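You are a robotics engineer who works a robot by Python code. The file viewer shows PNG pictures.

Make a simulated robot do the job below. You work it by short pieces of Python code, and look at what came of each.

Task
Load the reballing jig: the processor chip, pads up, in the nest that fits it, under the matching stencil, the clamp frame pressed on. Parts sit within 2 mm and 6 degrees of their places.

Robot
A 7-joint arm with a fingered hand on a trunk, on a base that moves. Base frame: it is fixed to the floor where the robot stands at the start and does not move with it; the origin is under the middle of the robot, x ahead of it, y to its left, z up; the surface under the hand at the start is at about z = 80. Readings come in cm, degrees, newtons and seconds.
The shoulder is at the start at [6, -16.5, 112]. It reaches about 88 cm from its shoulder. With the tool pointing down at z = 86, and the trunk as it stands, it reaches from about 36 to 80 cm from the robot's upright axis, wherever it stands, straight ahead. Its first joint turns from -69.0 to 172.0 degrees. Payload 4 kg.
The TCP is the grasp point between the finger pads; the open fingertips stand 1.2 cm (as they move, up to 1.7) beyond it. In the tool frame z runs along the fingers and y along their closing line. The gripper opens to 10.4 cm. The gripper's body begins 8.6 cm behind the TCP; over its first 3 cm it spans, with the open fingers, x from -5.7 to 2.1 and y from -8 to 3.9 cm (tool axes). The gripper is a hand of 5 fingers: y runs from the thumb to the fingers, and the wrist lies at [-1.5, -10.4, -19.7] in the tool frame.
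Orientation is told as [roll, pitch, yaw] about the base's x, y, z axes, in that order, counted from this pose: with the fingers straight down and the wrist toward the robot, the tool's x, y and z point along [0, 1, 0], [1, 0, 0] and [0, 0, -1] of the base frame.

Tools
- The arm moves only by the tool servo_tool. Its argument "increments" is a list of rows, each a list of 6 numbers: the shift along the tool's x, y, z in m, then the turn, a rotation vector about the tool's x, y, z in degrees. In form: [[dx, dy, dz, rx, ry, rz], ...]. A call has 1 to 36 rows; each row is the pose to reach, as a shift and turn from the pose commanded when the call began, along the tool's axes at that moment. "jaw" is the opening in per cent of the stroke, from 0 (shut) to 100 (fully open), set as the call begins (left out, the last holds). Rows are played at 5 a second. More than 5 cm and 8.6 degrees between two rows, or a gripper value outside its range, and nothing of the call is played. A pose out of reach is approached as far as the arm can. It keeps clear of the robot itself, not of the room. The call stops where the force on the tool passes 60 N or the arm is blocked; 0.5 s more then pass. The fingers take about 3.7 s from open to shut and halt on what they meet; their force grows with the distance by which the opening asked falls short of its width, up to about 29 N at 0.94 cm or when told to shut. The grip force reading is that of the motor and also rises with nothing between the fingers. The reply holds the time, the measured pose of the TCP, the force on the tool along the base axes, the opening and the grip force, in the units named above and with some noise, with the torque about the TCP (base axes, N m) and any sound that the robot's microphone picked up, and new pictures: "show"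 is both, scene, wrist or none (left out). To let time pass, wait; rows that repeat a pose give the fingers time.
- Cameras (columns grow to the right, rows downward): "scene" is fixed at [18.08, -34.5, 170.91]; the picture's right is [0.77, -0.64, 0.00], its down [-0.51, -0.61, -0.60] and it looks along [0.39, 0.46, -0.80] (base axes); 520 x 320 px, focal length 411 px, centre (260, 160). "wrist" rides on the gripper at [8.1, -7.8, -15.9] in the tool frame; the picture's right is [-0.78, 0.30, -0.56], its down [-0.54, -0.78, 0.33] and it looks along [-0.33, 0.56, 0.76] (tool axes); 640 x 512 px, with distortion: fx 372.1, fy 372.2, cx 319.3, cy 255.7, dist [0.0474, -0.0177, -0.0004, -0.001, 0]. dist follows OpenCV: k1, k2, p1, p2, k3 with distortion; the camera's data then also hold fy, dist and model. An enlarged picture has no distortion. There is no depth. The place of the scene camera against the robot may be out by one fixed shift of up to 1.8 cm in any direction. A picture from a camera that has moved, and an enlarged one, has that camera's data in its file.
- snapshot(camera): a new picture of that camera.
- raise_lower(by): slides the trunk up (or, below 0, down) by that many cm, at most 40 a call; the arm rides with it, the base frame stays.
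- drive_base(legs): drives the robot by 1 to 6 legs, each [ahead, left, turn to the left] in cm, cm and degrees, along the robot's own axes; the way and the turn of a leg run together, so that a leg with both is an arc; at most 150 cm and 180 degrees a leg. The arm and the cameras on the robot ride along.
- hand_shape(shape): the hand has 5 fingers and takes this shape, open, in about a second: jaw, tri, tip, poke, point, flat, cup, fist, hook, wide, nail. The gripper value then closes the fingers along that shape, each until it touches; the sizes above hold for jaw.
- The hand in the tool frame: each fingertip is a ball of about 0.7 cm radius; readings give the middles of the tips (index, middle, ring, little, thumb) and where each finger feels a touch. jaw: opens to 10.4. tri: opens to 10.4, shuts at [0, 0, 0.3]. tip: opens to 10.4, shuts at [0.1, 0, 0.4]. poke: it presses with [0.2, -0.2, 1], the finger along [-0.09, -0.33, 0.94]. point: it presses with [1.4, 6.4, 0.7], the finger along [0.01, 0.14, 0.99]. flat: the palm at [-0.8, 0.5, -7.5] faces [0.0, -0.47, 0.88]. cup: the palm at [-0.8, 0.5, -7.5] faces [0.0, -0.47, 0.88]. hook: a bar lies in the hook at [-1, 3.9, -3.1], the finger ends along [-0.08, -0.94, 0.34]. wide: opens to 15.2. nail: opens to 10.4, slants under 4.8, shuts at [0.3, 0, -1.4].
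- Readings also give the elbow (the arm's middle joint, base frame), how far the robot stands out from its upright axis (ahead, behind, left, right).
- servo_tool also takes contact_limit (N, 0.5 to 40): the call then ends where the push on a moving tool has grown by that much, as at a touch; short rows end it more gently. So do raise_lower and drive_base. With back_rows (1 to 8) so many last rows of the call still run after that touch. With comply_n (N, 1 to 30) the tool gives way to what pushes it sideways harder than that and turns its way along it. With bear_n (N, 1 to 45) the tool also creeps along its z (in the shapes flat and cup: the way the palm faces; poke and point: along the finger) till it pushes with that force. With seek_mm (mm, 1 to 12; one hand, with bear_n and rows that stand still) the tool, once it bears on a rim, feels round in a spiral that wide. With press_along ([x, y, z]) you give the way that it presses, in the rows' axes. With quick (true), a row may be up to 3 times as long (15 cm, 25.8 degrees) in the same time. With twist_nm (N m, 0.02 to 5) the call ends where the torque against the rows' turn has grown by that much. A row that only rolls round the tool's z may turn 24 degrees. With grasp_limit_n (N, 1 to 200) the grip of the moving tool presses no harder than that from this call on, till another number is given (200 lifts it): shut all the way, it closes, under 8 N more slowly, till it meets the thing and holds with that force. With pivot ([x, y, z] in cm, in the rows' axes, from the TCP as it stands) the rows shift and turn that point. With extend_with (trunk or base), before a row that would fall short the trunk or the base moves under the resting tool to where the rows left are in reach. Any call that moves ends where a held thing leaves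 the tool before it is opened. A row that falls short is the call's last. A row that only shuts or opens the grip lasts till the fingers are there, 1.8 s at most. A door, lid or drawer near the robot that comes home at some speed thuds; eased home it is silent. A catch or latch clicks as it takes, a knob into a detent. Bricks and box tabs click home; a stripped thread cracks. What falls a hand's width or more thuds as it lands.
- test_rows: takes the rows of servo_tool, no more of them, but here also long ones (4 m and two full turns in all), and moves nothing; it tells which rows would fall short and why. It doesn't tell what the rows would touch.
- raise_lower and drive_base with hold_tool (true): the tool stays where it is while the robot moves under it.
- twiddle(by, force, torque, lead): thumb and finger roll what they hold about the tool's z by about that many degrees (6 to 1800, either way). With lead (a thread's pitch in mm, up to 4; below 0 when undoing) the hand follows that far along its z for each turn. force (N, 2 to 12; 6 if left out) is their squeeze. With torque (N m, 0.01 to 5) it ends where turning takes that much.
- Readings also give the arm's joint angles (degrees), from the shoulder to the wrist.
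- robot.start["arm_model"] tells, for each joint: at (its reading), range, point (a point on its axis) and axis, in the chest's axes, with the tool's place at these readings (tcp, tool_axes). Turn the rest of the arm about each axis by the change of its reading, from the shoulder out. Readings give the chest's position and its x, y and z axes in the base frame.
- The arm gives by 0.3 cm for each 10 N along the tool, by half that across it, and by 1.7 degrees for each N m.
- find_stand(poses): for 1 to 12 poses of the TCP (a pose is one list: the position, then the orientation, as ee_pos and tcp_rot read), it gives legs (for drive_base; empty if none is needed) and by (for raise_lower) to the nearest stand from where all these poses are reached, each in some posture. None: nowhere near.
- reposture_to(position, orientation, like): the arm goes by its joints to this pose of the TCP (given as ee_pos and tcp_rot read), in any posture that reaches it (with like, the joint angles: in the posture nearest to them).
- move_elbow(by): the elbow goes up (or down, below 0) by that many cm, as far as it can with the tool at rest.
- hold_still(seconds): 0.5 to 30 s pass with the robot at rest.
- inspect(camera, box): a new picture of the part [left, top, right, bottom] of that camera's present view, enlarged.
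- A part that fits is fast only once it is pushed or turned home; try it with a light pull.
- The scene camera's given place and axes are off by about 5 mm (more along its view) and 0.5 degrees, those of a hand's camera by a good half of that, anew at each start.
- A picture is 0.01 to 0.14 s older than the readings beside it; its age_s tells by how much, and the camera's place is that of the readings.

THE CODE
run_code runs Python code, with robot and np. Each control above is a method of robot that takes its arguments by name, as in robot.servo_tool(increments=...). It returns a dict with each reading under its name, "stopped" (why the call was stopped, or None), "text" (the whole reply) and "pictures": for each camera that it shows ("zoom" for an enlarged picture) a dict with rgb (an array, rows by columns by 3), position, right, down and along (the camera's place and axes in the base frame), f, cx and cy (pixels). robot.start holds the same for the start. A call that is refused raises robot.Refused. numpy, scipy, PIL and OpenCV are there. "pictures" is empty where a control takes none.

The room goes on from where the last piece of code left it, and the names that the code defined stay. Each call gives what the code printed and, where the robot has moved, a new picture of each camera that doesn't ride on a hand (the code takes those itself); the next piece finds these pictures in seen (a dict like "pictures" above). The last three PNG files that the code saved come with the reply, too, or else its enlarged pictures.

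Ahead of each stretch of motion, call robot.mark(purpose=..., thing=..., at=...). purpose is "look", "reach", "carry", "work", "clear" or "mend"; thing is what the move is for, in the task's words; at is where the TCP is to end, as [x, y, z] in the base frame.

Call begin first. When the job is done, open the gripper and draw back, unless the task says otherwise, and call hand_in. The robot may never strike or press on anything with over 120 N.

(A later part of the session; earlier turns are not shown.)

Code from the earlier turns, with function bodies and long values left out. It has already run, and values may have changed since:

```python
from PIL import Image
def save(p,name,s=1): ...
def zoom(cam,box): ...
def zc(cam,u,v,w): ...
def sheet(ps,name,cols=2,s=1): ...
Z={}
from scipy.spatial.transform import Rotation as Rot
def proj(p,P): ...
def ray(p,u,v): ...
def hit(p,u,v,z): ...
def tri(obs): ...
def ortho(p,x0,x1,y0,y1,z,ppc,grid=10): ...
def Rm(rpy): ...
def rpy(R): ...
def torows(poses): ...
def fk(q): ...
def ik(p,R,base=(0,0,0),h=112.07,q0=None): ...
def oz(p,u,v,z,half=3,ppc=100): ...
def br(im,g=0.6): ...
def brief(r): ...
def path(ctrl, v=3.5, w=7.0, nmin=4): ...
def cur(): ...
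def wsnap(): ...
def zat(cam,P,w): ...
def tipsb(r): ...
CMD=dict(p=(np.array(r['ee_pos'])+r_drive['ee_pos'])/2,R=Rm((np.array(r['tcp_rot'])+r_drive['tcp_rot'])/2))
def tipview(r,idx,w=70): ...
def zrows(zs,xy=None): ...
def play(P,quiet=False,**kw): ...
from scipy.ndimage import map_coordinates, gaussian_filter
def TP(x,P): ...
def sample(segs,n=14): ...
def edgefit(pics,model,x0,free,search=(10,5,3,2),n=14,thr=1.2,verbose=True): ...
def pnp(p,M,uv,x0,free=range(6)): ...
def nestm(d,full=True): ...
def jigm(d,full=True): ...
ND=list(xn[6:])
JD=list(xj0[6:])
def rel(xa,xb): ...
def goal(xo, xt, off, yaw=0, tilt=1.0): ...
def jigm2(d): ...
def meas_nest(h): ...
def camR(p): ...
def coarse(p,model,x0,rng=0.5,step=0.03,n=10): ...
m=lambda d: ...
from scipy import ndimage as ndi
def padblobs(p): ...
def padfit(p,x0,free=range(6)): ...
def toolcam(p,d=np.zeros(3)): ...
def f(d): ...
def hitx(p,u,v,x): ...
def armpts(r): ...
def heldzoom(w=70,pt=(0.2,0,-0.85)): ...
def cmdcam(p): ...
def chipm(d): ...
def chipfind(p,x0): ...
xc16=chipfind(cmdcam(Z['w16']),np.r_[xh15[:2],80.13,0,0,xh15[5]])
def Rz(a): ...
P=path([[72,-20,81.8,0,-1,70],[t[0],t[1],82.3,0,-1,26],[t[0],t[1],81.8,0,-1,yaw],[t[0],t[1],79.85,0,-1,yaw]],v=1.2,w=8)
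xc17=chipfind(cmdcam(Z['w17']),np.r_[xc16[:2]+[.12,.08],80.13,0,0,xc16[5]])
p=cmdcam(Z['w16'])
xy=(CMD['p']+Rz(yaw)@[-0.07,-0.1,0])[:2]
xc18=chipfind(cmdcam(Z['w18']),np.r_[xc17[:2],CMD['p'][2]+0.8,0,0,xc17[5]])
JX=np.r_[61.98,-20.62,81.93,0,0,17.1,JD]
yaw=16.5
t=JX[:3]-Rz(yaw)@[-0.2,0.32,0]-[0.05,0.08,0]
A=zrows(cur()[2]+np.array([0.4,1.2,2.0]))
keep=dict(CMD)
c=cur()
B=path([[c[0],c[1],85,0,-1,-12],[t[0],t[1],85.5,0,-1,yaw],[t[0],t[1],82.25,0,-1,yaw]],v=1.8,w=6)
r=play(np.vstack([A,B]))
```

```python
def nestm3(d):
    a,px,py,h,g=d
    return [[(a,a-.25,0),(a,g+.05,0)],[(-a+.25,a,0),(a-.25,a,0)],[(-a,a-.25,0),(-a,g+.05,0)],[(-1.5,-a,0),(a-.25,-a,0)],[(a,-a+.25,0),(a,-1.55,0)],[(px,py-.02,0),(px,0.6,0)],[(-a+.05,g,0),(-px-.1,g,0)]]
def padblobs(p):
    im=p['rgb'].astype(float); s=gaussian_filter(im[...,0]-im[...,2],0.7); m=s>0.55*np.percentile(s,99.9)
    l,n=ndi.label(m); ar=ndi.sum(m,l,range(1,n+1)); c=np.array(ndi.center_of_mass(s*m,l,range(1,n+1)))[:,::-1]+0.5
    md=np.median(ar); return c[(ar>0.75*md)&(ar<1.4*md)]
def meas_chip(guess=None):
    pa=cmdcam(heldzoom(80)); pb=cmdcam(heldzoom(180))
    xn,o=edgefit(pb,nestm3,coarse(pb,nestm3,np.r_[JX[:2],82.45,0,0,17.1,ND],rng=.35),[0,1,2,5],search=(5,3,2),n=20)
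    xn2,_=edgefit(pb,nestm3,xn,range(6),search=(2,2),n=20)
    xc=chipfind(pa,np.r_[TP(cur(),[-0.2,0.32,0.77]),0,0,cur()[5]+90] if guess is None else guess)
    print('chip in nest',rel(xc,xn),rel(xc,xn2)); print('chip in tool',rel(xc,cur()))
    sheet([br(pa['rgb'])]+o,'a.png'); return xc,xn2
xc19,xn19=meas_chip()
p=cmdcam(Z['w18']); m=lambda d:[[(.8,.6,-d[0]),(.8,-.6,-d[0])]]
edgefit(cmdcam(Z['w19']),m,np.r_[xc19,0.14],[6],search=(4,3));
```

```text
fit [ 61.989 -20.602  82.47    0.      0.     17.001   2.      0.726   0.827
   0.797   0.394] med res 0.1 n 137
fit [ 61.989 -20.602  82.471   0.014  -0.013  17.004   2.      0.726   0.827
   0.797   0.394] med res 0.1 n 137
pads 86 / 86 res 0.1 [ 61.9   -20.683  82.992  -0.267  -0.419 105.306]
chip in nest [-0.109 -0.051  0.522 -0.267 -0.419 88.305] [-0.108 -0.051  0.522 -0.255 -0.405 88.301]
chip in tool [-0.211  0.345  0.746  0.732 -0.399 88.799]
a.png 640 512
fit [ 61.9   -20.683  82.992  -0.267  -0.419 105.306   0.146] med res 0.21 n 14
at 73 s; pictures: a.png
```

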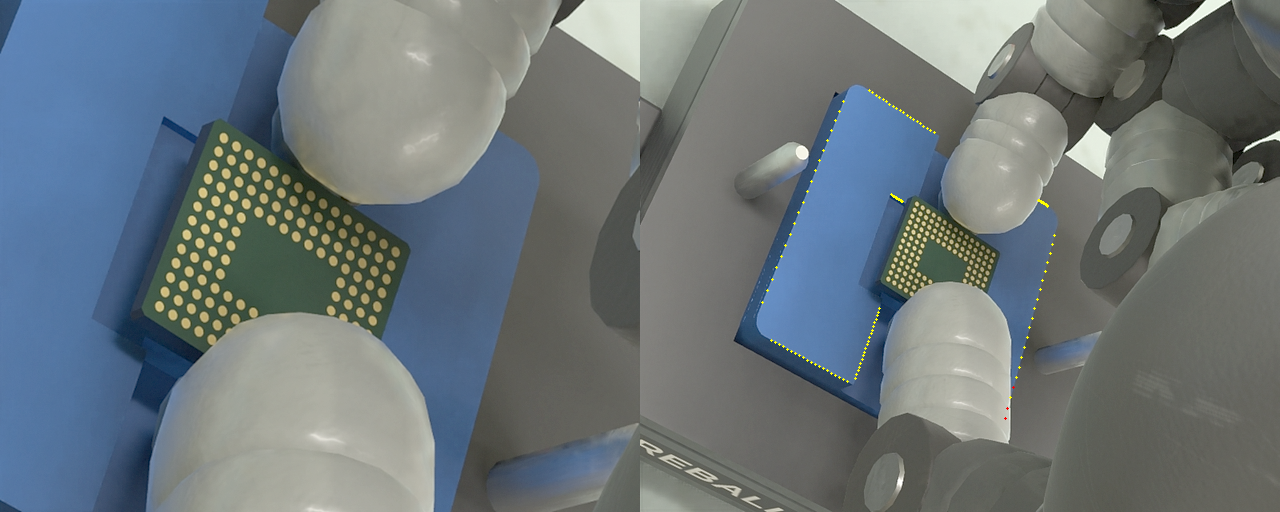

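```python
g=goal(xc19,xn19,[0,0,0.22],yaw=90,tilt=0); print(g)
r=play(path([g],v=0.3,nmin=4))
xc20,xn20=meas_chip()
```

```text
[ 62.309 -20.86   81.948   0.     -1.     18.199]
time_s: 74.0
ee_pos: [62.24, -20.77, 81.94]
tcp_rot: [0.1, -1.0, 18.3]
contact_force: [-0.8, -0.4, -0.5]
torque: [-0.01, 0.03, 0.0]
gripper_width: 0.83
grasp_force: 4.9
shape: nail
fingertips: [[0.42, 1.08, -1.36], [-0.87, -0.26, -5.73], [-2.54, -0.48, -6.46], [-3.72, -0.66, -7.01], [0.23, -1.42, -1.52]]
touch: [[-0.12, 0.49, -0.78], -, -, -, [-0.25, -0.9, -0.7]]
joint angles: [72.9, 109.1, -97.0, 104.7, 94.8, -28.3, -7.7]
elbow: [23.46, -30.36, 114.64]
trunk travel left (down, up): [-61.5, 29.5]
CMD [ 62.309 -20.86   81.948] [ 0.    -1.    18.199]
fit [ 61.936 -20.606  82.506   0.      0.     17.107   2.      0.726   0.827
   0.797   0.394] med res 0.08 n 134
fit [ 61.94  -20.608  82.5    -0.097  -0.009  17.095   2.      0.726   0.827
   0.797   0.394] med res 0.08 n 135
pads 87 / 87 res 0.11 [ 61.968 -20.651  82.694  -1.086   0.027 111.576]
chip in nest [ 0.017 -0.052  0.187 -1.086  0.027 94.468] [ 0.014 -0.05   0.194 -1.084 -0.07  94.481]
chip in tool [-0.246  0.305  0.75  -0.087 -0.031 93.376]
a.png 640 512
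at 74 s; pictures: scene, a.png
```

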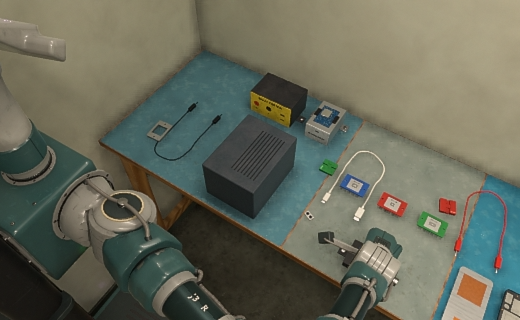

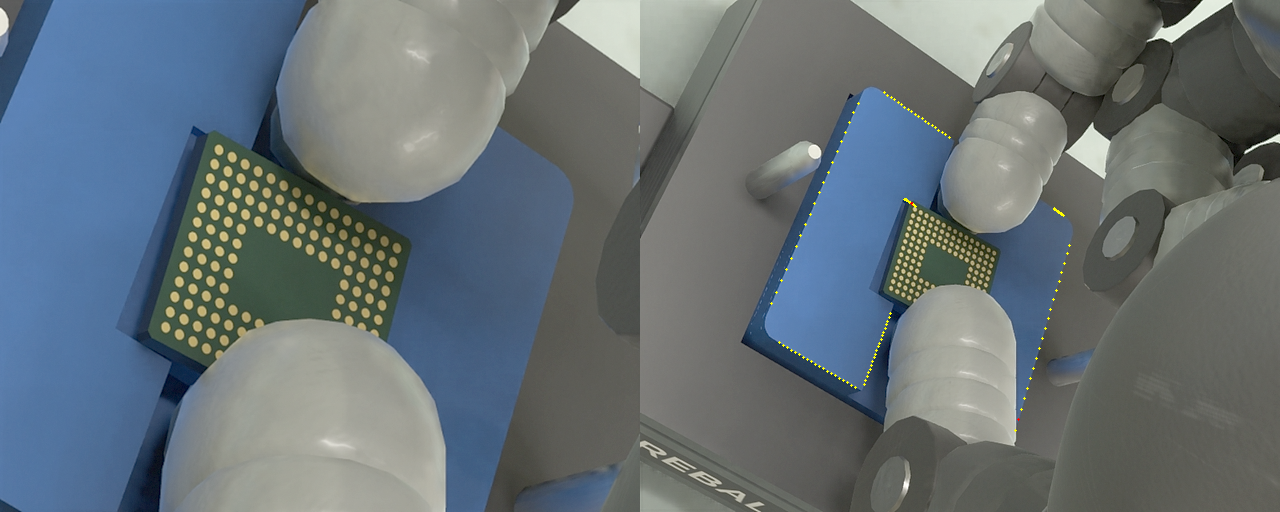

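```python
g=goal(xc20,xn20,[0,-0.005,0.18],yaw=90.8,tilt=0); print(g)
P=np.tile(g,(6,1)); P[:,2]-=np.array([0,0.0,0.04,0.08,0.12,0.15])
r=play(P,contact_limit=1.5)
xc21,xn21=meas_chip()
```

```text
[ 62.269 -20.843  81.934   0.     -1.     14.518]
time_s: 76.0
ee_pos: [62.21, -20.77, 81.89]
tcp_rot: [-0.1, -1.3, 14.7]
contact_force: [-1.0, 0.2, 0.2]
torque: [-0.04, 0.0, -0.04]
gripper_width: 0.84
grasp_force: 5.0
shape: nail
fingertips: [[0.42, 1.08, -1.36], [-0.87, -0.26, -5.73], [-2.54, -0.48, -6.46], [-3.72, -0.66, -7.01], [0.23, -1.42, -1.52]]
touch: [[-0.08, 0.49, -0.79], -, -, -, [-0.16, -0.9, -0.72]]
joint angles: [71.2, 109.4, -96.1, 106.3, 87.6, -27.1, 2.1]
elbow: [23.4, -30.39, 114.63]
trunk travel left (down, up): [-61.6, 29.4]
stopped in row 6: the force on the tool changed by as much as was asked; the commanded pose now lies on the row's line, as far along as the tool got
CMD [ 62.269 -20.843  81.89 ] [ 0.    -1.    14.518]
fit [ 61.932 -20.656  82.461   0.      0.     17.07    2.      0.726   0.827
   0.797   0.394] med res 0.15 n 128
fit [ 61.91  -20.644  82.495   0.221   0.227  17.106   2.      0.726   0.827
   0.797   0.394] med res 0.06 n 130
pads 82 / 82 res 0.09 [ 61.935 -20.63   82.643  -1.457   0.666 109.395]
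chip in nest [ 0.011  0.024  0.182 -1.457  0.666 92.325] [ 0.027  0.006  0.148 -1.676  0.896 92.286]
chip in tool [-0.257  0.29   0.758 -0.461  0.581 94.888]
a.png 640 512
at 76 s; pictures: scene, a.png
```

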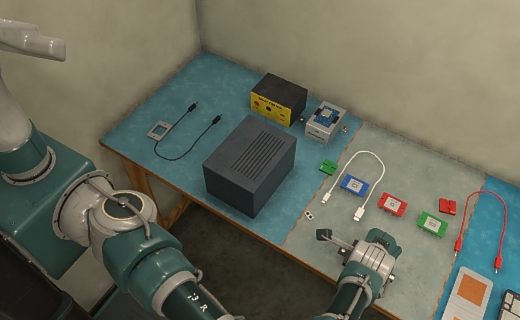

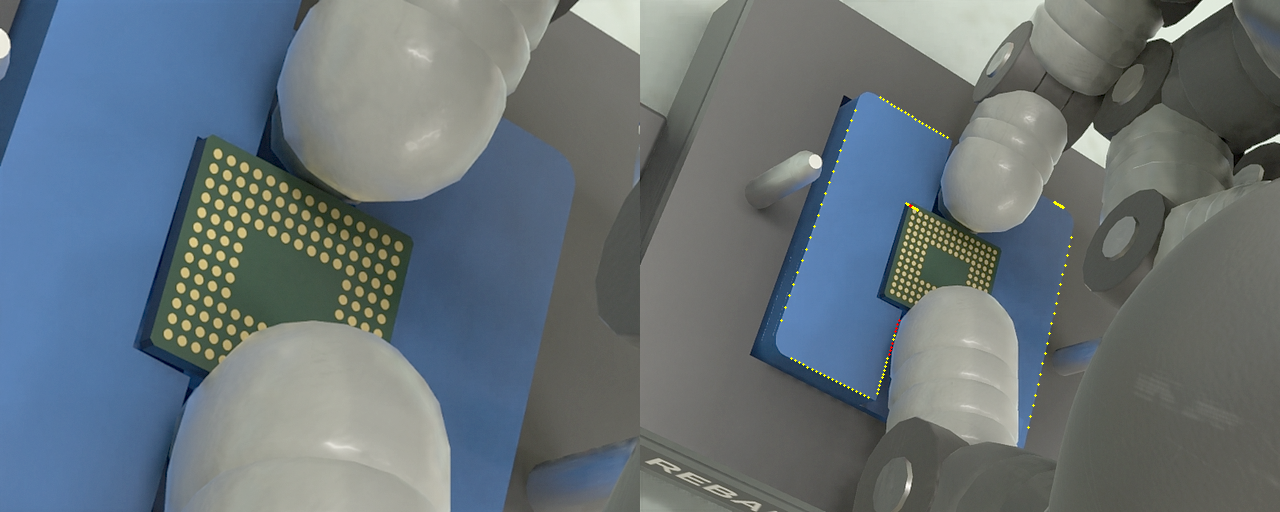

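```python
g=goal(xc21,xn21,[-0.003,0,0.16],yaw=89.8,tilt=0); print(g)
P=np.tile(g,(7,1)); P[:,2]-=np.array([0,0,0,0.04,0.08,0.11,0.13])
r=play(P,contact_limit=3)
xc22,xn22=meas_chip(np.r_[xn21[:2],xn21[2]+0.1,0,0,107.1])
```

```text
[ 62.232 -20.872  81.902   0.     -1.     12.021]
time_s: 77.6
ee_pos: [62.28, -20.9, 81.73]
tcp_rot: [0.0, -1.2, 12.3]
contact_force: [0.0, 0.7, 0.7]
torque: [-0.01, -0.01, 0.01]
gripper_width: 0.86
grasp_force: 5.1
shape: nail
fingertips: [[0.4, 0.98, -1.38], [-0.87, -0.26, -5.73], [-2.54, -0.48, -6.46], [-3.72, -0.66, -7.01], [0.31, -1.39, -1.51]]
touch: [[-0.05, 0.56, -0.76], -, -, -, [0.02, -0.91, -0.71]]
joint angles: [70.6, 109.6, -95.8, 107.3, 83.0, -26.9, 8.6]
elbow: [23.27, -30.39, 115.15]
trunk travel left (down, up): [-61.6, 29.4]
CMD [ 62.232 -20.872  81.772] [ 0.    -1.    12.021]
fit [ 61.952 -20.679  82.385   0.      0.     16.752   2.      0.726   0.827
   0.797   0.394] med res 0.1 n 118
fit [ 61.937 -20.669  82.41    0.161   0.188  16.796   2.      0.726   0.827
   0.797   0.394] med res 0.04 n 117
pads 79 / 79 res 0.11 [ 61.921 -20.597  82.548  -2.269  -2.991 103.268]
chip in nest [-0.006  0.087  0.162 -2.269 -2.991 86.516] [ 0.005  0.074  0.137 -2.467 -2.842 86.482]
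chip in tool [-0.233  0.334  0.78  -1.268 -3.013 91.194]
a.png 640 512
at 78 s; pictures: scene, a.png
```

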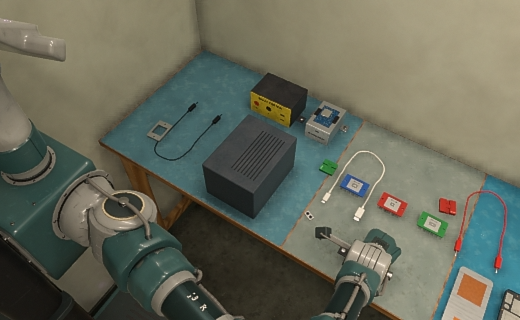

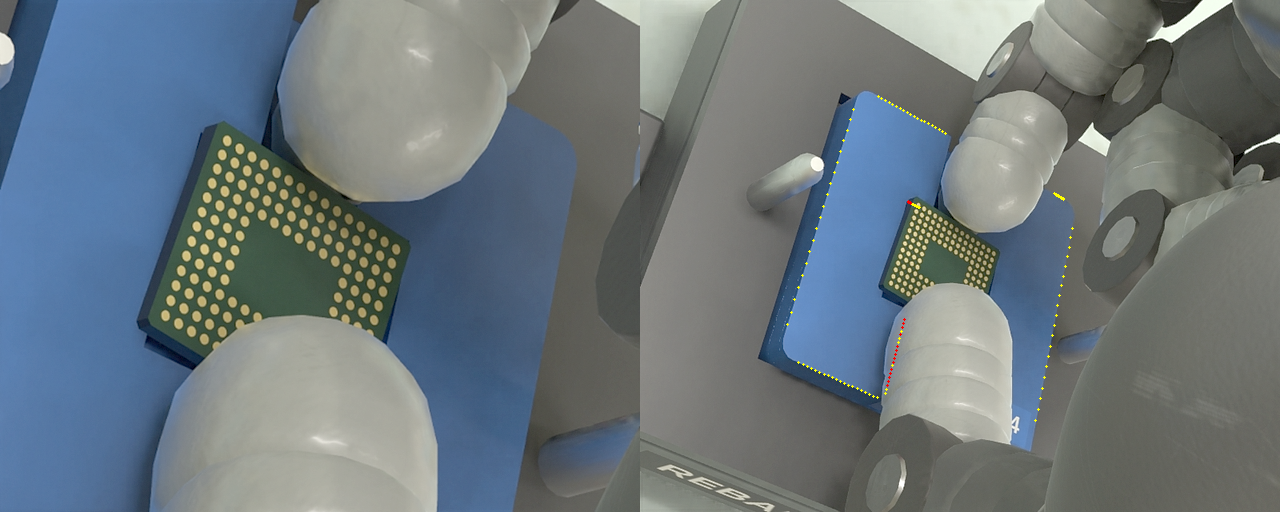

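```python
g=goal(xc22,xn22,[-0.005,-0.01,0.137],yaw=89.3,tilt=0); print(g); c=cur()
P=np.array([c+(g-c)*s for s in (0.25,0.5,0.75,1,1,1,1)]); P[:,2]-=np.array([0,0,0.01,0.02,0.04,0.07,0.08])
r=play(P,contact_limit=3)
xc23,xn23=meas_chip(np.r_[xn21[:2],xn21[2]+0.05,0,0,107.1])
```

```text
[ 62.26  -20.94   81.772   0.     -1.     14.916]
time_s: 79.6
ee_pos: [62.32, -20.93, 81.71]
tcp_rot: [0.1, -1.1, 14.8]
contact_force: [-0.4, 1.1, 1.1]
torque: [-0.03, 0.01, -0.02]
gripper_width: 0.86
grasp_force: 3.5
shape: nail
fingertips: [[0.33, 1.08, -1.29], [-0.88, -0.27, -5.58], [-2.54, -0.48, -6.46], [-3.55, -0.78, -6.92], [0.31, -1.39, -1.51]]
touch: [[-0.12, 0.48, -0.78], -, -, -, [0.18, -1.11, -0.68]]
joint angles: [70.8, 109.4, -96.0, 106.0, 88.6, -27.0, 1.3]
elbow: [23.28, -30.34, 114.73]
trunk travel left (down, up): [-61.6, 29.4]
CMD [ 62.26  -20.94   81.692] [ 0.    -1.    14.916]
fit [ 61.945 -20.721  82.337   0.      0.     17.446   2.      0.726   0.827
   0.797   0.394] med res 0.1 n 123
fit [ 61.947 -20.722  82.335  -0.09    0.033  17.423   2.      0.726   0.827
   0.797   0.394] med res 0.08 n 123
pads 83 / 83 res 0.1 [ 61.961 -20.654  82.478  -2.114  -3.659 101.456]
chip in nest [ 0.036  0.059  0.14  -2.114 -3.659 84.01 ] [ 0.034  0.06   0.143 -2.138 -3.752 84.035]
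chip in tool [-0.201  0.353  0.79  -1.114 -3.598 86.477]
a.png 640 512
at 80 s; pictures: scene, a.png
```

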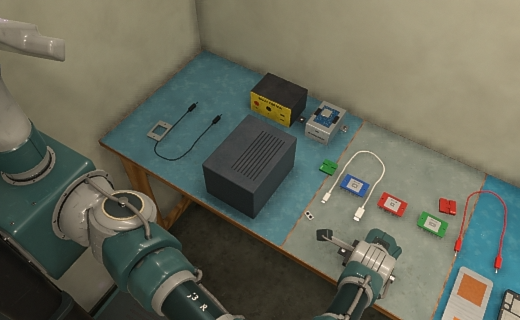

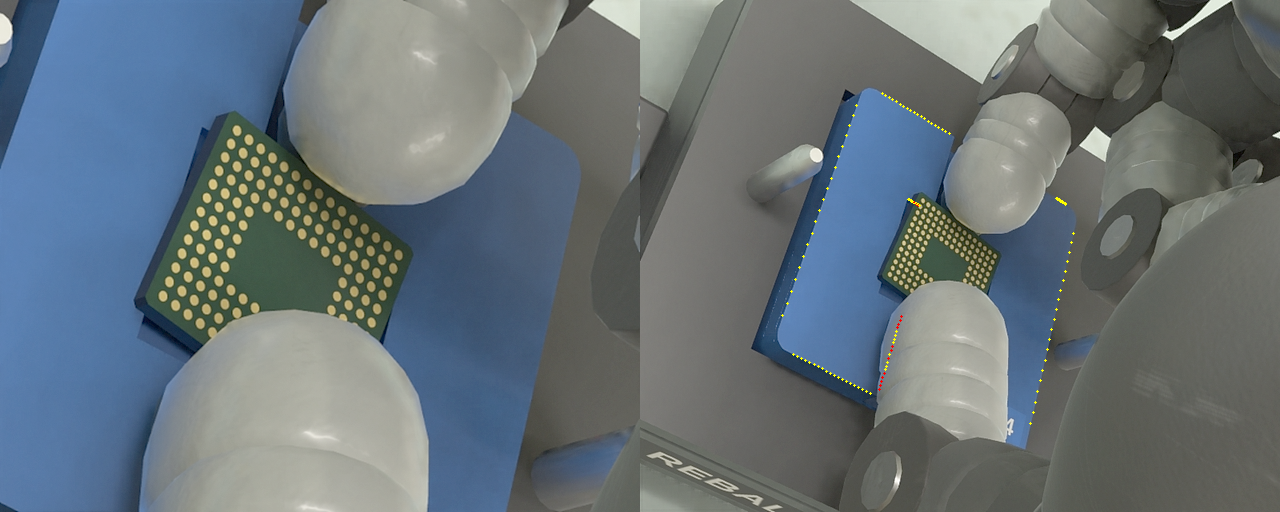

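```python
g=goal(xc23,xn23,[-0.035,-0.07,0.143],yaw=86.5,tilt=0); print(g); c=cur()
P=np.array([c+(g-c)*s for s in (0.25,0.5,0.75,1,1)])
r=play(P,contact_limit=3)
xc24,xn24=meas_chip(np.r_[xn23[:2],xn23[2]+0.08,0,0,107.1])
```

```text
[ 62.246 -21.071  81.692  -0.     -1.     17.448]
time_s: 81.0
ee_pos: [62.29, -20.94, 81.69]
tcp_rot: [0.3, -0.8, 16.6]
contact_force: [-0.6, 2.8, 2.0]
torque: [0.01, 0.01, -0.05]
gripper_width: 0.85
grasp_force: 5.3
shape: nail
fingertips: [[0.33, 1.08, -1.29], [-0.88, -0.27, -5.58], [-2.54, -0.42, -6.3], [-3.76, -0.55, -6.86], [0.45, -1.33, -1.47]]
touch: [[0.02, 0.69, -0.84], -, -, -, [-0.05, -1.06, -0.72]]
joint angles: [71.1, 109.1, -96.0, 105.1, 92.5, -27.5, -3.9]
elbow: [23.68, -30.62, 114.84]
trunk travel left (down, up): [-61.6, 29.4]
stopped in row 5: the force on the tool changed by as much as was asked; the commanded pose now lies on the row's line, as far along as the tool got
CMD [ 62.26  -20.94   81.692] [-0.    -1.    15.549]
fit [ 61.948 -20.698  82.393   0.      0.     16.329   2.      0.726   0.827
   0.797   0.394] med res 0.1 n 120
fit [ 61.965 -20.708  82.365  -0.136  -0.229  16.288   2.      0.726   0.827
   0.797   0.394] med res 0.01 n 121
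pads 86 / 86 res 0.1 [ 61.979 -20.629  82.478  -0.287  -4.846 100.726]
chip in nest [ 0.05   0.058  0.085 -0.287 -4.846 84.397] [ 0.036  0.072  0.114 -0.045 -4.959 84.417]
chip in tool [-0.174  0.375  0.789  0.713 -4.761 85.093]
a.png 640 512
at 81 s; pictures: scene, a.png
```

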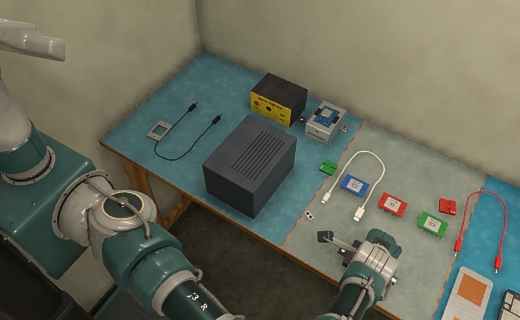

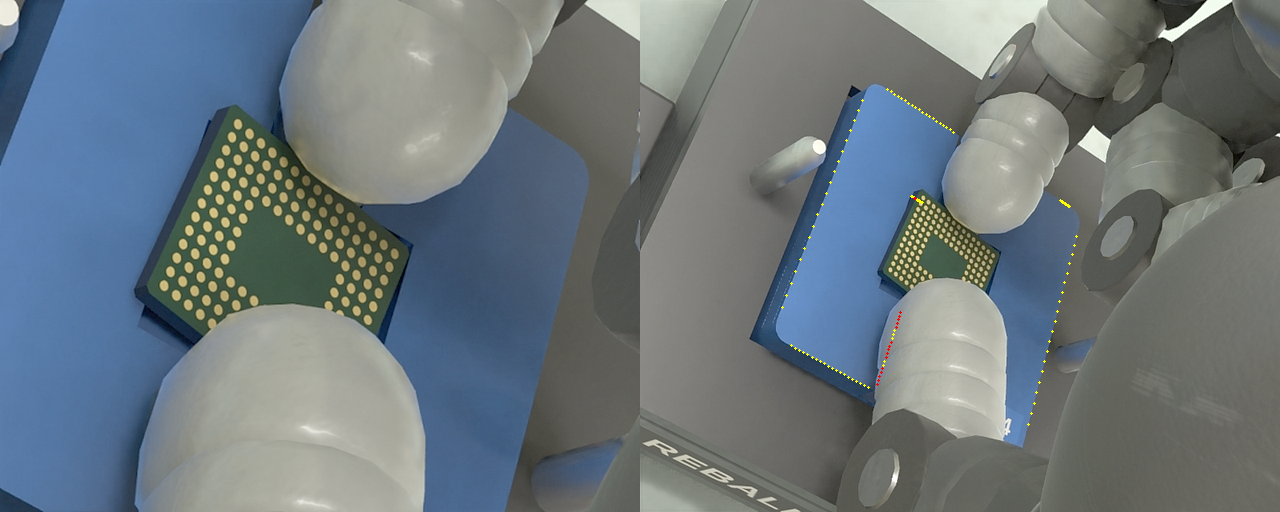

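```python
CMD['p']=g[:3].copy(); CMD['R']=Rm(g[3:])
r=play(zrows([81.75,81.80,81.80]))
xc25,xn25=meas_chip(np.r_[xn23[:2],xn23[2]+0.15,0,0,105])
```

```text
time_s: 81.7
ee_pos: [62.29, -20.94, 81.71]
tcp_rot: [0.3, -0.8, 16.6]
contact_force: [0.9, 2.4, 0.1]
torque: [0.01, -0.03, -0.08]
gripper_width: 0.82
grasp_force: 4.6
shape: nail
fingertips: [[0.33, 1.08, -1.29], [-0.88, -0.27, -5.58], [-2.54, -0.42, -6.3], [-3.76, -0.55, -6.86], [0.45, -1.33, -1.47]]
touch: [[0.03, 0.66, -0.7], -, -, -, [-0.06, -0.99, -0.69]]
joint angles: [71.1, 109.2, -95.9, 105.2, 92.5, -27.6, -3.8]
elbow: [23.68, -30.62, 114.84]
trunk travel left (down, up): [-61.6, 29.4]
CMD [ 62.246 -21.071  81.8  ] [-0.    -1.    17.448]
fit [ 61.932 -20.845  82.481   0.      0.     18.13    2.      0.726   0.827
   0.797   0.394] med res 0.18 n 123
fit [ 61.951 -20.854  82.452  -0.026  -0.305  18.118   2.      0.726   0.827
   0.797   0.394] med res 0.1 n 122
pads 87 / 87 res 0.11 [ 61.95  -20.771  82.575  -0.255  -5.017 102.678]
chip in nest [ 0.039  0.064  0.094 -0.255 -5.017 84.547] [ 0.026  0.079  0.123  0.052 -5.013 84.533]
chip in tool [-0.179  0.375  0.778  0.745 -4.933 85.143]
a.png 640 512
at 82 s; pictures: scene, a.png
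```

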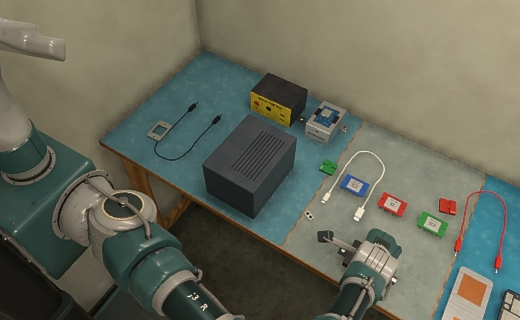

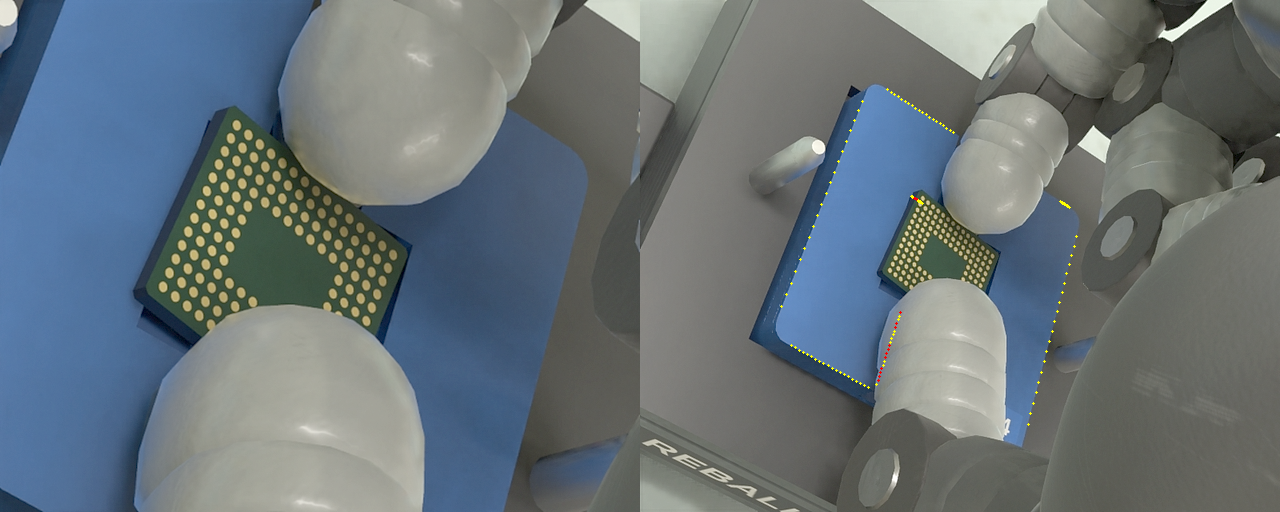

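```python
c=cur(); g=c.copy(); g[:3]+=Rz(17)@[0,0.035,0.08]
r=play([c+(g-c)*s for s in (0.5,1,1)])
xc26,xn26=meas_chip(np.r_[xn25[:2],xn25[2]+0.17,0,0,106])
```

```text
time_s: 82.6
ee_pos: [62.22, -20.98, 82.03]
tcp_rot: [0.2, -0.8, 16.6]
contact_force: [0.5, -0.4, 0.7]
torque: [0.0, 0.0, 0.01]
gripper_width: 0.72
grasp_force: 4.9
shape: nail
fingertips: [[0.42, 1.03, -1.3], [-0.88, -0.27, -5.58], [-2.57, -0.52, -6.39], [-3.76, -0.55, -6.86], [0.19, -1.44, -1.35]]
touch: [[-0.09, 0.4, -0.82], -, -, -, [-0.21, -0.93, -0.58]]
joint angles: [71.2, 109.3, -95.7, 105.2, 92.6, -27.8, -4.0]
elbow: [23.59, -30.35, 114.78]
trunk travel left (down, up): [-61.6, 29.4]
CMD [ 62.235 -21.038  81.88 ] [-0.    -1.    17.448]
fit [ 61.933 -20.683  82.42    0.      0.     18.042   2.      0.726   0.827
   0.797   0.394] med res 0.11 n 140
fit [ 61.953 -20.694  82.389  -0.105  -0.257  18.041   2.      0.726   0.827
   0.797   0.394] med res 0.1 n 140
pads 87 / 87 res 0.11 [ 61.828 -20.878  82.587  -4.01   -0.15  112.128]
chip in nest [-0.161 -0.152  0.167 -4.01  -0.15  94.086] [-0.175 -0.137  0.198 -3.762 -0.273 94.087]
chip in tool [-0.329  0.275  0.713 -3.014 -0.231 94.677]
a.png 640 512
at 83 s; pictures: scene, a.png
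```

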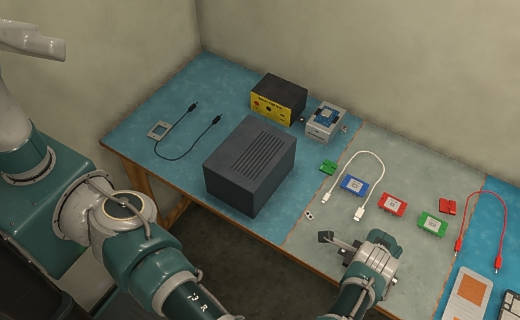

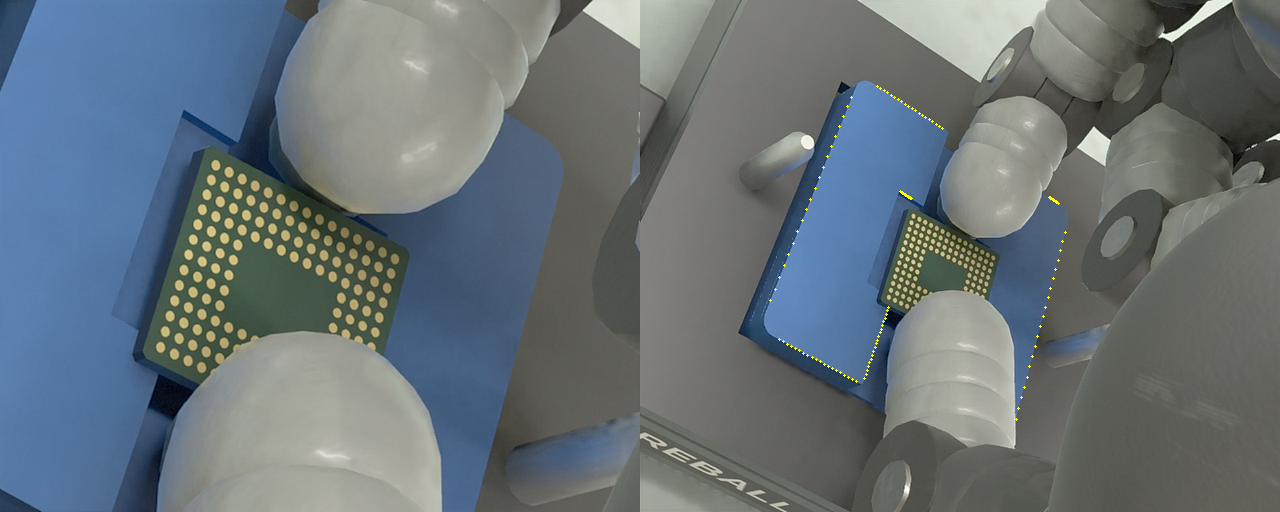

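```python
g=goal(xc26,xn26,[-0.04,-0.04,0.22],yaw=91.5,tilt=0); print(g); c=cur()
r=play([c+(g-c)*s for s in (0.4,0.8,1,1,1)],grasp_limit_n=2)
xc27,xn27=meas_chip(np.r_[xn26[:2],xn26[2]+0.2,0,0,108])
```

```text
[ 62.326 -20.923  81.902  -0.     -1.     14.862]
time_s: 83.9
ee_pos: [62.4, -20.74, 81.99]
tcp_rot: [0.0, -0.9, 14.2]
contact_force: [0.4, -0.9, -0.4]
mean force: [0.09, -0.21, 0.56]
torque: [-0.03, 0.0, 0.01]
gripper_width: 0.8
grasp_force: 1.8
shape: nail
fingertips: [[0.42, 1.03, -1.3], [-0.92, -0.26, -5.17], [-2.51, -0.64, -6.0], [-3.71, -0.72, -6.61], [0.23, -1.4, -1.43]]
touch: [[0.09, 0.48, -0.79], -, -, -, [-0.21, -0.87, -0.65]]
joint angles: [70.1, 109.3, -95.0, 106.5, 86.9, -27.3, 3.7]
elbow: [23.68, -30.58, 115.08]
trunk travel left (down, up): [-61.6, 29.4]
CMD [ 62.326 -20.923  81.902] [-0.    -1.    14.862]
fit [ 61.923 -20.737  82.375   0.      0.     17.84    2.      0.726   0.827
   0.797   0.394] med res 0.1 n 135
fit [ 61.923 -20.738  82.374   0.049  -0.047  17.852   2.      0.726   0.827
   0.797   0.394] med res 0.1 n 135
pads 85 / 85 res 0.1 [ 61.98  -20.675  82.656  -1.189  -2.822 108.883]
chip in nest [ 0.074  0.042  0.281 -1.189 -2.822 91.043] [ 0.074  0.042  0.282 -1.14  -2.774 91.029]
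chip in tool [-0.258  0.328  0.759 -0.19  -2.892 93.97 ]
a.png 640 512
at 84 s; pictures: scene, a.png
```

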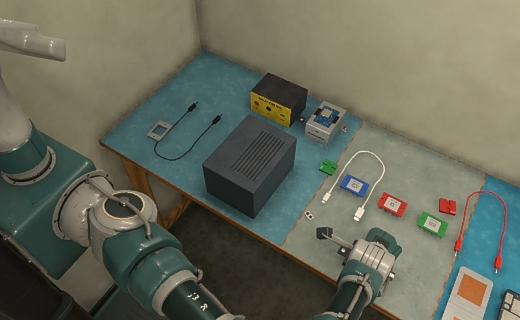

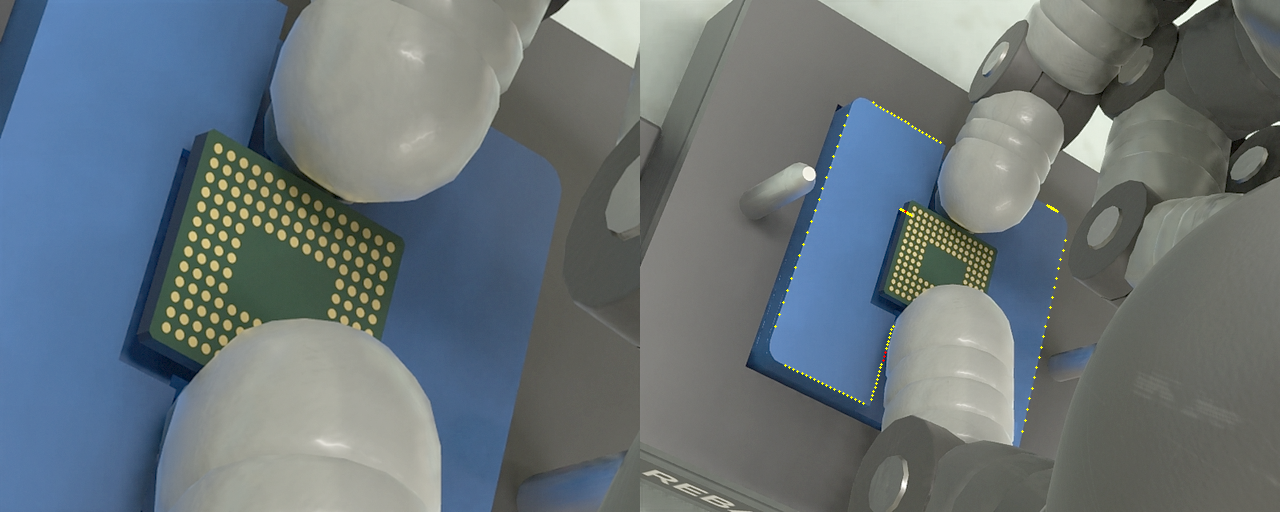

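```python
g=goal(xc27,xn27,[0,-0.005,0.16],yaw=90.3,tilt=0); print(g); c=cur()
P=np.array([c+(g-c)*s for s in (0.5,1,1,1,1)]); P[:,2]=c[2]+(g[2]-c[2])*np.array([0.1,0.3,0.6,1,1])
r=play(P)
xc28,xn28=meas_chip(np.r_[xn27[:2],xn27[2]+0.16,0,0,108])
```

```text
[ 62.267 -20.994  81.78   -0.     -1.     14.16 ]
time_s: 85.0
ee_pos: [62.3, -20.81, 81.77]
tcp_rot: [0.1, -1.1, 13.4]
contact_force: [0.2, -0.2, -0.3]
torque: [0.01, 0.01, 0.0]
gripper_width: 0.8
grasp_force: 1.3
shape: nail
fingertips: [[0.42, 1.03, -1.3], [-0.92, -0.26, -5.17], [-2.51, -0.64, -6.0], [-3.71, -0.72, -6.61], [0.23, -1.4, -1.43]]
touch: [[0.05, 0.44, -0.68], -, -, -, [-0.27, -0.84, -0.72]]
joint angles: [69.9, 109.4, -95.1, 106.6, 85.8, -27.0, 5.4]
elbow: [23.68, -30.58, 115.08]
trunk travel left (down, up): [-61.6, 29.4]
CMD [ 62.267 -20.994  81.78 ] [-0.   -1.   14.16]
fit [ 61.952 -20.731  82.376   0.      0.     17.895   2.      0.726   0.827
   0.797   0.394] med res 0.09 n 134
fit [ 61.959 -20.736  82.364  -0.053  -0.092  17.885   2.      0.726   0.827
   0.797   0.394] med res 0.09 n 134
pads 85 / 85 res 0.11 [ 61.93  -20.743  82.533  -0.977  -2.803 108.169]
chip in nest [-0.025 -0.004  0.157 -0.977 -2.803 90.275] [-0.03   0.002  0.169 -0.885 -2.857 90.28 ]
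chip in tool [-0.253  0.327  0.757  0.022 -2.872 93.96 ]
a.png 640 512
at 85 s; pictures: scene, a.png
```

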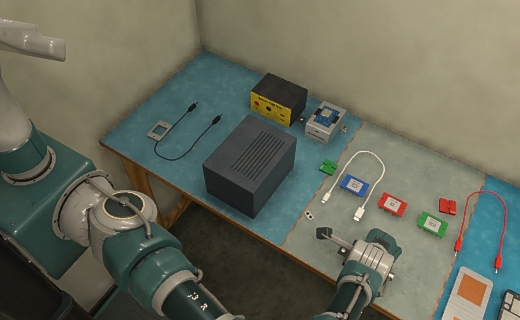

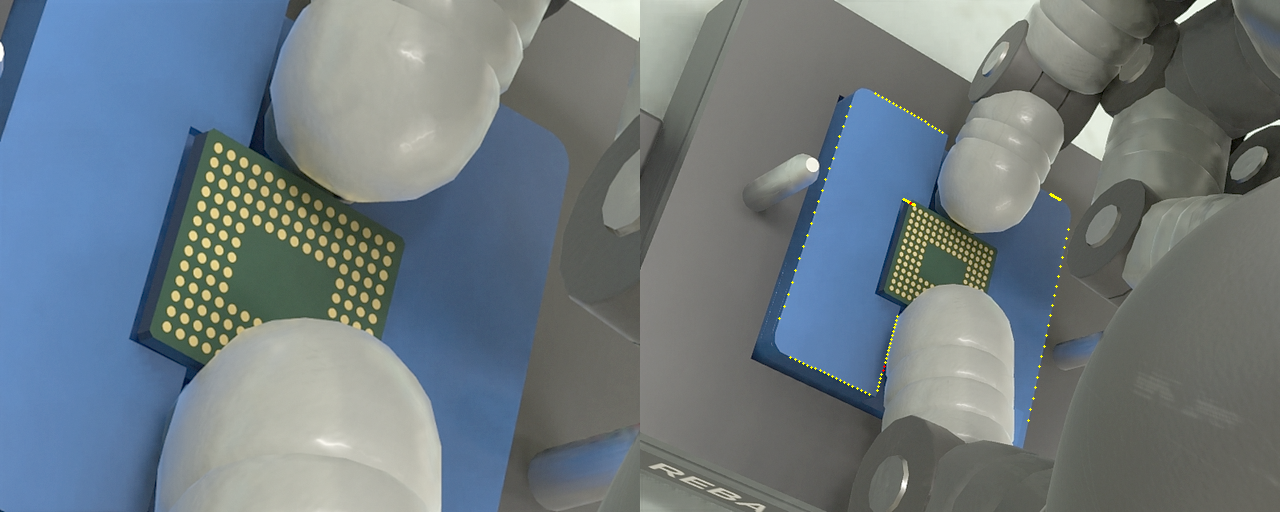

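```python
c=cur(); g=c.copy(); g[:3]+=Rz(17.9)@[0.027,0,-0.045]
r=play([c+(g-c)*np.array([1,1,0.3,1,1,1]),g,g],quiet=True); print(r['contact_force'],r['grasp_force'])
xc29,xn29=meas_chip(np.r_[xn27[:2],xn27[2]+0.13,0,0,108])
e=rel(xc29,xn29)
if abs(e[0])<0.028 and abs(e[1])<0.028 and abs(e[5]-90)<1.2:
    robot.mark(purpose='clear',thing='processor chip',at=list(g[:3]))
    r=play([g]*4,jaw=21)
    xc30,xn30=meas_chip(np.r_[xn29[:2],xn29[2]+0.05,0,0,108])
```

```text
[-0.1, -0.2, 0.2] 1.9
fit [ 61.954 -20.74   82.356   0.      0.     17.872   2.      0.726   0.827
   0.797   0.394] med res 0.08 n 126
fit [ 61.958 -20.743  82.35   -0.018  -0.07   17.87    2.      0.726   0.827
   0.797   0.394] med res 0.09 n 126
pads 85 / 85 res 0.11 [ 61.983 -20.735  82.501   0.129  -3.11  107.007]
chip in nest [ 0.029 -0.004  0.145  0.129 -3.11  89.135] [ 0.027 -0.001  0.151  0.199 -3.126 89.133]
chip in tool [-0.226  0.319  0.77   1.129 -3.159 92.792]
a.png 640 512
time_s: 87.6
ee_pos: [62.43, -20.72, 81.78]
tcp_rot: [0.1, -1.1, 13.4]
contact_force: [-0.7, 0.2, 0.5]
mean force: [-0.2, -0.05, 0.44]
torque: [-0.02, 0.02, -0.01]
gripper_width: 2.25
grasp_force: 0.0
shape: nail
fingertips: [[0.29, 1.78, -1.31], [-0.87, -0.29, -4.93], [-2.37, -0.72, -5.59], [-3.59, -0.77, -6.22], [0.18, -1.97, -1.43]]
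touch: [[0.12, 1.79, -0.77], -, -, -, -]
joint angles: [69.9, 109.2, -95.2, 106.5, 85.8, -27.0, 5.4]
elbow: [23.68, -30.58, 115.08]
trunk travel left (down, up): [-61.6, 29.4]
CMD [ 62.293 -20.986  81.735] [-0.   -1.   14.16]
fit [ 61.92  -20.753  82.373   0.      0.     17.769   2.      0.726   0.827
   0.797   0.394] med res 0.07 n 129
fit [ 61.923 -20.755  82.368   0.014  -0.067  17.766   2.      0.726   0.827
   0.797   0.394] med res 0.08 n 129
pads 147 / 147 res 0.1 [ 61.933 -20.761  82.422  -0.121  -0.163 107.913]
chip in nest [ 0.009 -0.011  0.05  -0.121 -0.163 90.143] [ 0.008 -0.008  0.054 -0.055 -0.15  90.146]
chip in tool [-0.282  0.307  0.692  0.877 -0.229 93.749]
a.png 640 512
at 88 s; pictures: scene, a.png
```

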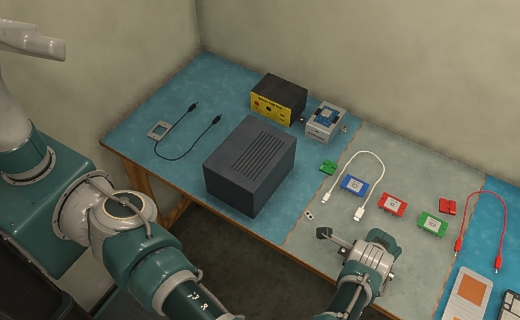

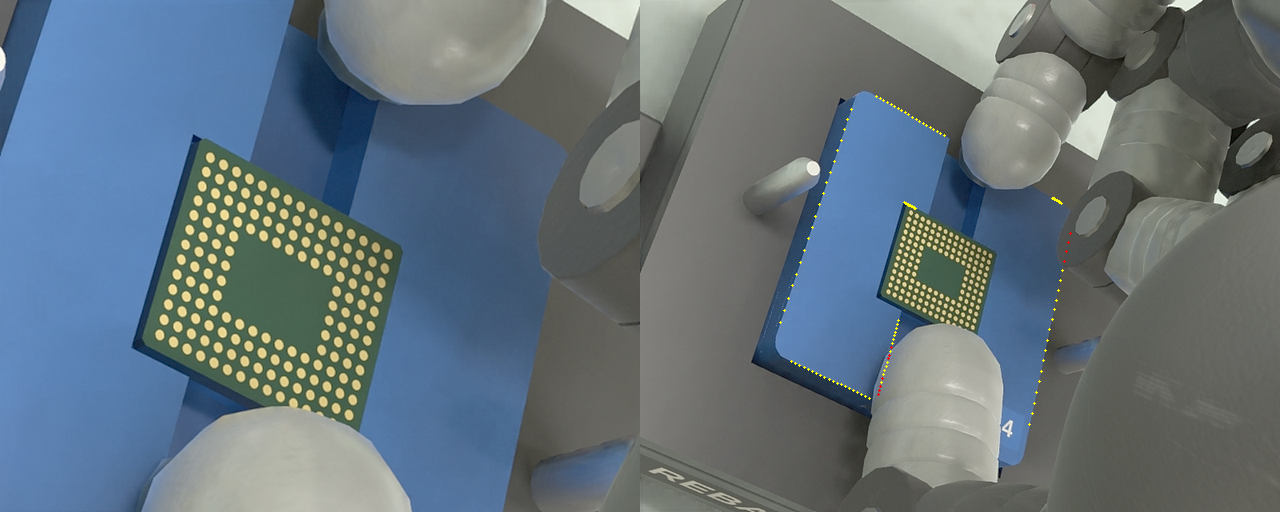

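```python
CMD['p']=CMD['p']+[0.03,0.12,0.07]; CMD['R']=Rz(-0.8)@CMD['R']
robot.mark(purpose='clear',thing='processor chip',at=[65,-17.5,88])
c=cur()
r=play(path([[c[0],c[1],86,0,-0.5,14],[65,-17.5,88,0,0,17]],v=2.0),jaw=30)
Z['w31']=zat('wrist',[76,-5,81.3],150); p=cmdcam(Z['w31'])
Image.fromarray(ortho(p,71,81,-10,0,81.2,90,grid=1)).save('b.png'); sheet([Z['w31'],zat('wrist',[62,-20.6,82.5],100)],'a.png')
```

```text
time_s: 89.7
ee_pos: [65.08, -17.42, 88.08]
tcp_rot: [0.0, -0.1, 16.8]
contact_force: [0.1, -0.9, 0.0]
torque: [-0.01, 0.01, -0.01]
gripper_width: 3.23
grasp_force: 0.1
shape: nail
fingertips: [[0.14, 2.37, -1.44], [-0.87, -0.29, -4.93], [-2.46, -0.68, -5.5], [-3.59, -0.77, -6.22], [0.21, -2.27, -1.43]]
joint angles: [71.5, 106.6, -83.5, 107.6, 88.3, -40.6, 5.0]
elbow: [25.18, -30.56, 114.9]
trunk travel left (down, up): [-61.6, 29.4]
CMD [ 65.  -17.5  88. ] [ 0.  0. 17.]
a.png 640 512
at 90 s; pictures: scene, b.png, a.png
```

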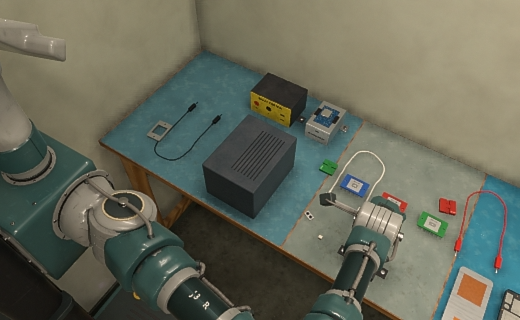

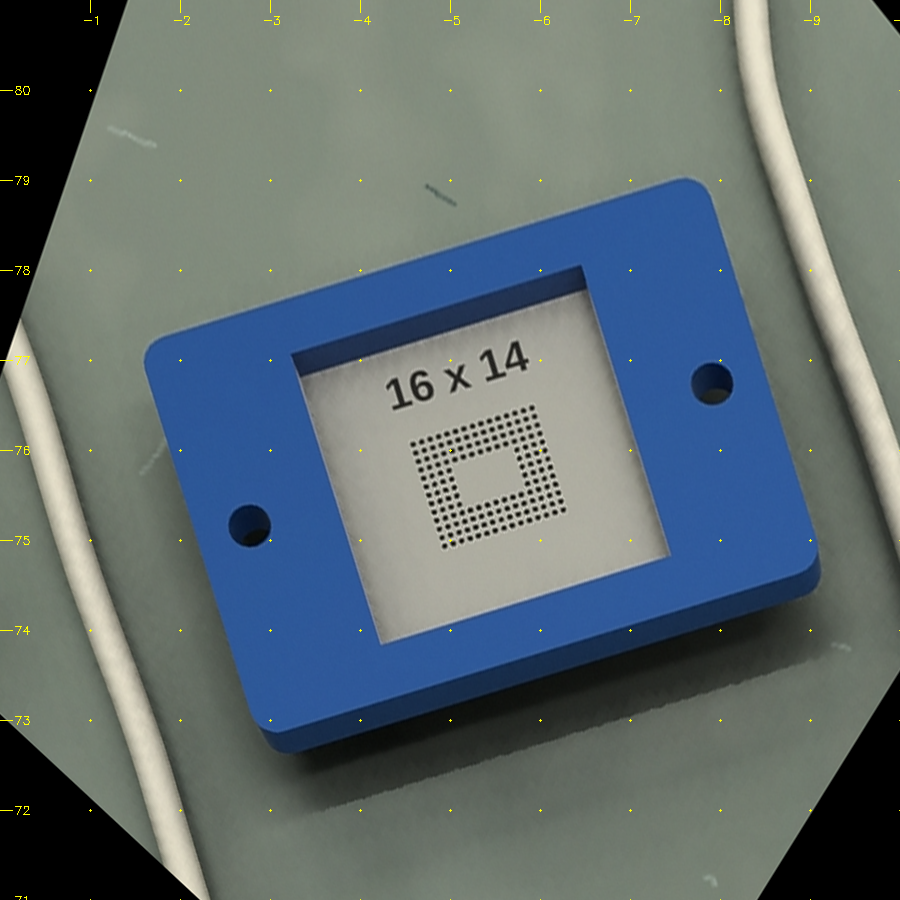

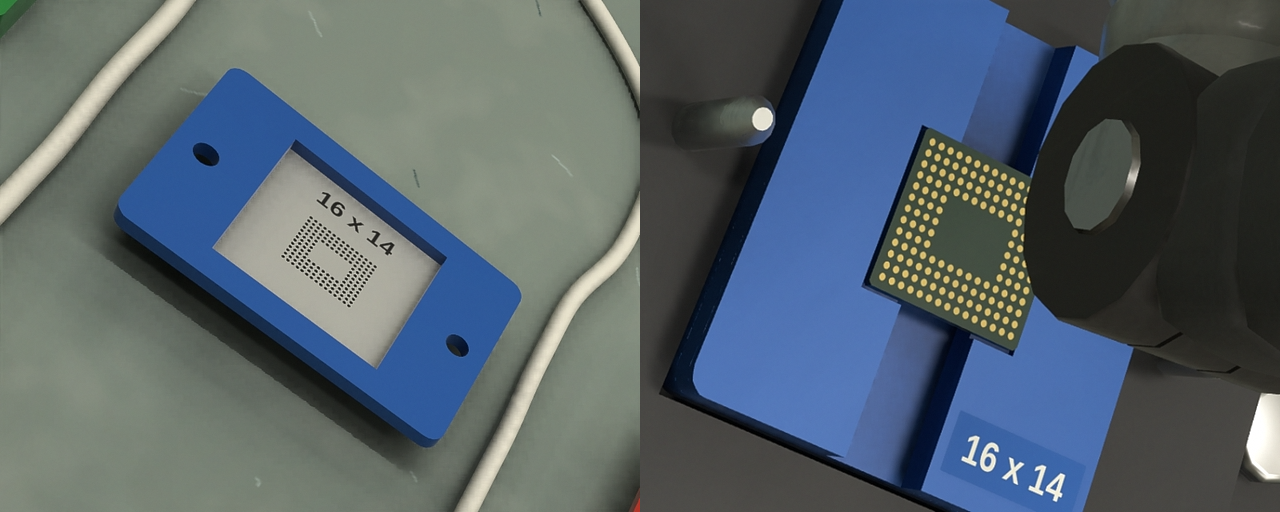

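```python
def circ(cx,cy,rr,z=0,n=10,a0=0,a1=360):
    a=np.radians(np.linspace(a0,a1,n+1)); m=(a[1:]+a[:-1])/2; h=0.12
    return [[(cx+rr*(np.cos(t)+h*np.sin(t)),cy+rr*(np.sin(t)-h*np.cos(t)),z),(cx+rr*(np.cos(t)-h*np.sin(t)),cy+rr*(np.sin(t)+h*np.cos(t)),z)] for t in m]
def platem(d,mode='full'):
    a,b,w,h,wy=d
    S=[[(a,b-.4,0),(a,1.7,0)],[(a-.4,b,-h),(-a+.4,b,-h)],[(-a,b-.4,-h),(-a,1.2,-h)],[(w,wy,0),(-w,wy,0)],[(-w,wy,0),(-w,0.7,0)],[(w,wy-.05,0),(w,-wy+.05,0)]]
    if mode=='full': S+=[[(a,-b+.4,0),(a,1.7,0)],[(a-.4,-b,0),(-a+.4,-b,0)],[(-a,-b+.4,-h),(-a,1.2,-h)],[(-w,-wy+.3,0),(-w,0.7,0)]]
    if mode=='held': S+=[[(a,-b+.4,0),(a,-2.1,0)],[(a-.4,-b,0),(1.0,-b,0)],[(w-.05,-wy,0),(-0.6,-wy,0)]]
    return S
xs31,o=edgefit(p,platem,[76.05,-5.31,81.09,0,0,17.2,2.3,3.3,1.7,.3,1.7],[0,1,2,3,4,5,6,8,9,10],search=(5,3,2))
SD=list(xs31[6:])
robot.mark(purpose='reach',thing='matching stencil (blue, 16 x 14)',at=[76.15,-5.28,81.28])
robot.hand_shape(shape='tri')
t=xs31[:3]+Rz(17.1)@[0.12,0,0]
r=play(path([[t[0],t[1],88,0,-1.2,17.2],[t[0],t[1],82.6,0,-1.2,17.2]],v=2.2),jaw=56,grasp_limit_n=4)
Z['w32']=heldzoom(220,(0,0,1.4)); p=cmdcam(Z['w32']); m=lambda d:platem(d,'held')
xs32,o2=edgefit(p,m,coarse(p,m,xs31),range(6),search=(5,3,2)); print(rel(xs32,cur()))
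sheet(o+o2,'a.png')
```

```text
fit [75.858 -5.342 81.292  0.118  0.117 17.206  2.286  3.3    1.688  0.309
  1.66 ] med res 0.0 n 140
time_s: 93.8
ee_pos: [76.1, -5.14, 82.44]
tcp_rot: [0.1, -1.0, 17.0]
contact_force: [1.1, 0.3, 0.8]
torque: [-0.01, -0.02, -0.05]
gripper_width: 5.79
grasp_force: 0.1
shape: tri
fingertips: [[0.89, 3.6, 0.44], [-0.86, 3.64, 0.36], [-2.6, -0.66, -5.48], [-3.71, -0.78, -6.27], [0.0, -3.64, 0.27]]
joint angles: [67.0, 80.0, -80.1, 95.4, 68.4, -42.1, 26.3]
elbow: [39.26, -25.72, 109.16]
trunk travel left (down, up): [-61.6, 29.4]
CMD [75.973 -5.307 82.6  ] [ 0.  -1.2 17.2]
fit [75.923 -5.297 81.324  0.025 -0.005 17.29   2.286  3.3    1.688  0.309
  1.66 ] med res 0.04 n 98
[-0.071  0.025 -1.274  0.027  1.195  0.09 ]
a.png 640 512
at 94 s; pictures: scene, a.png
```

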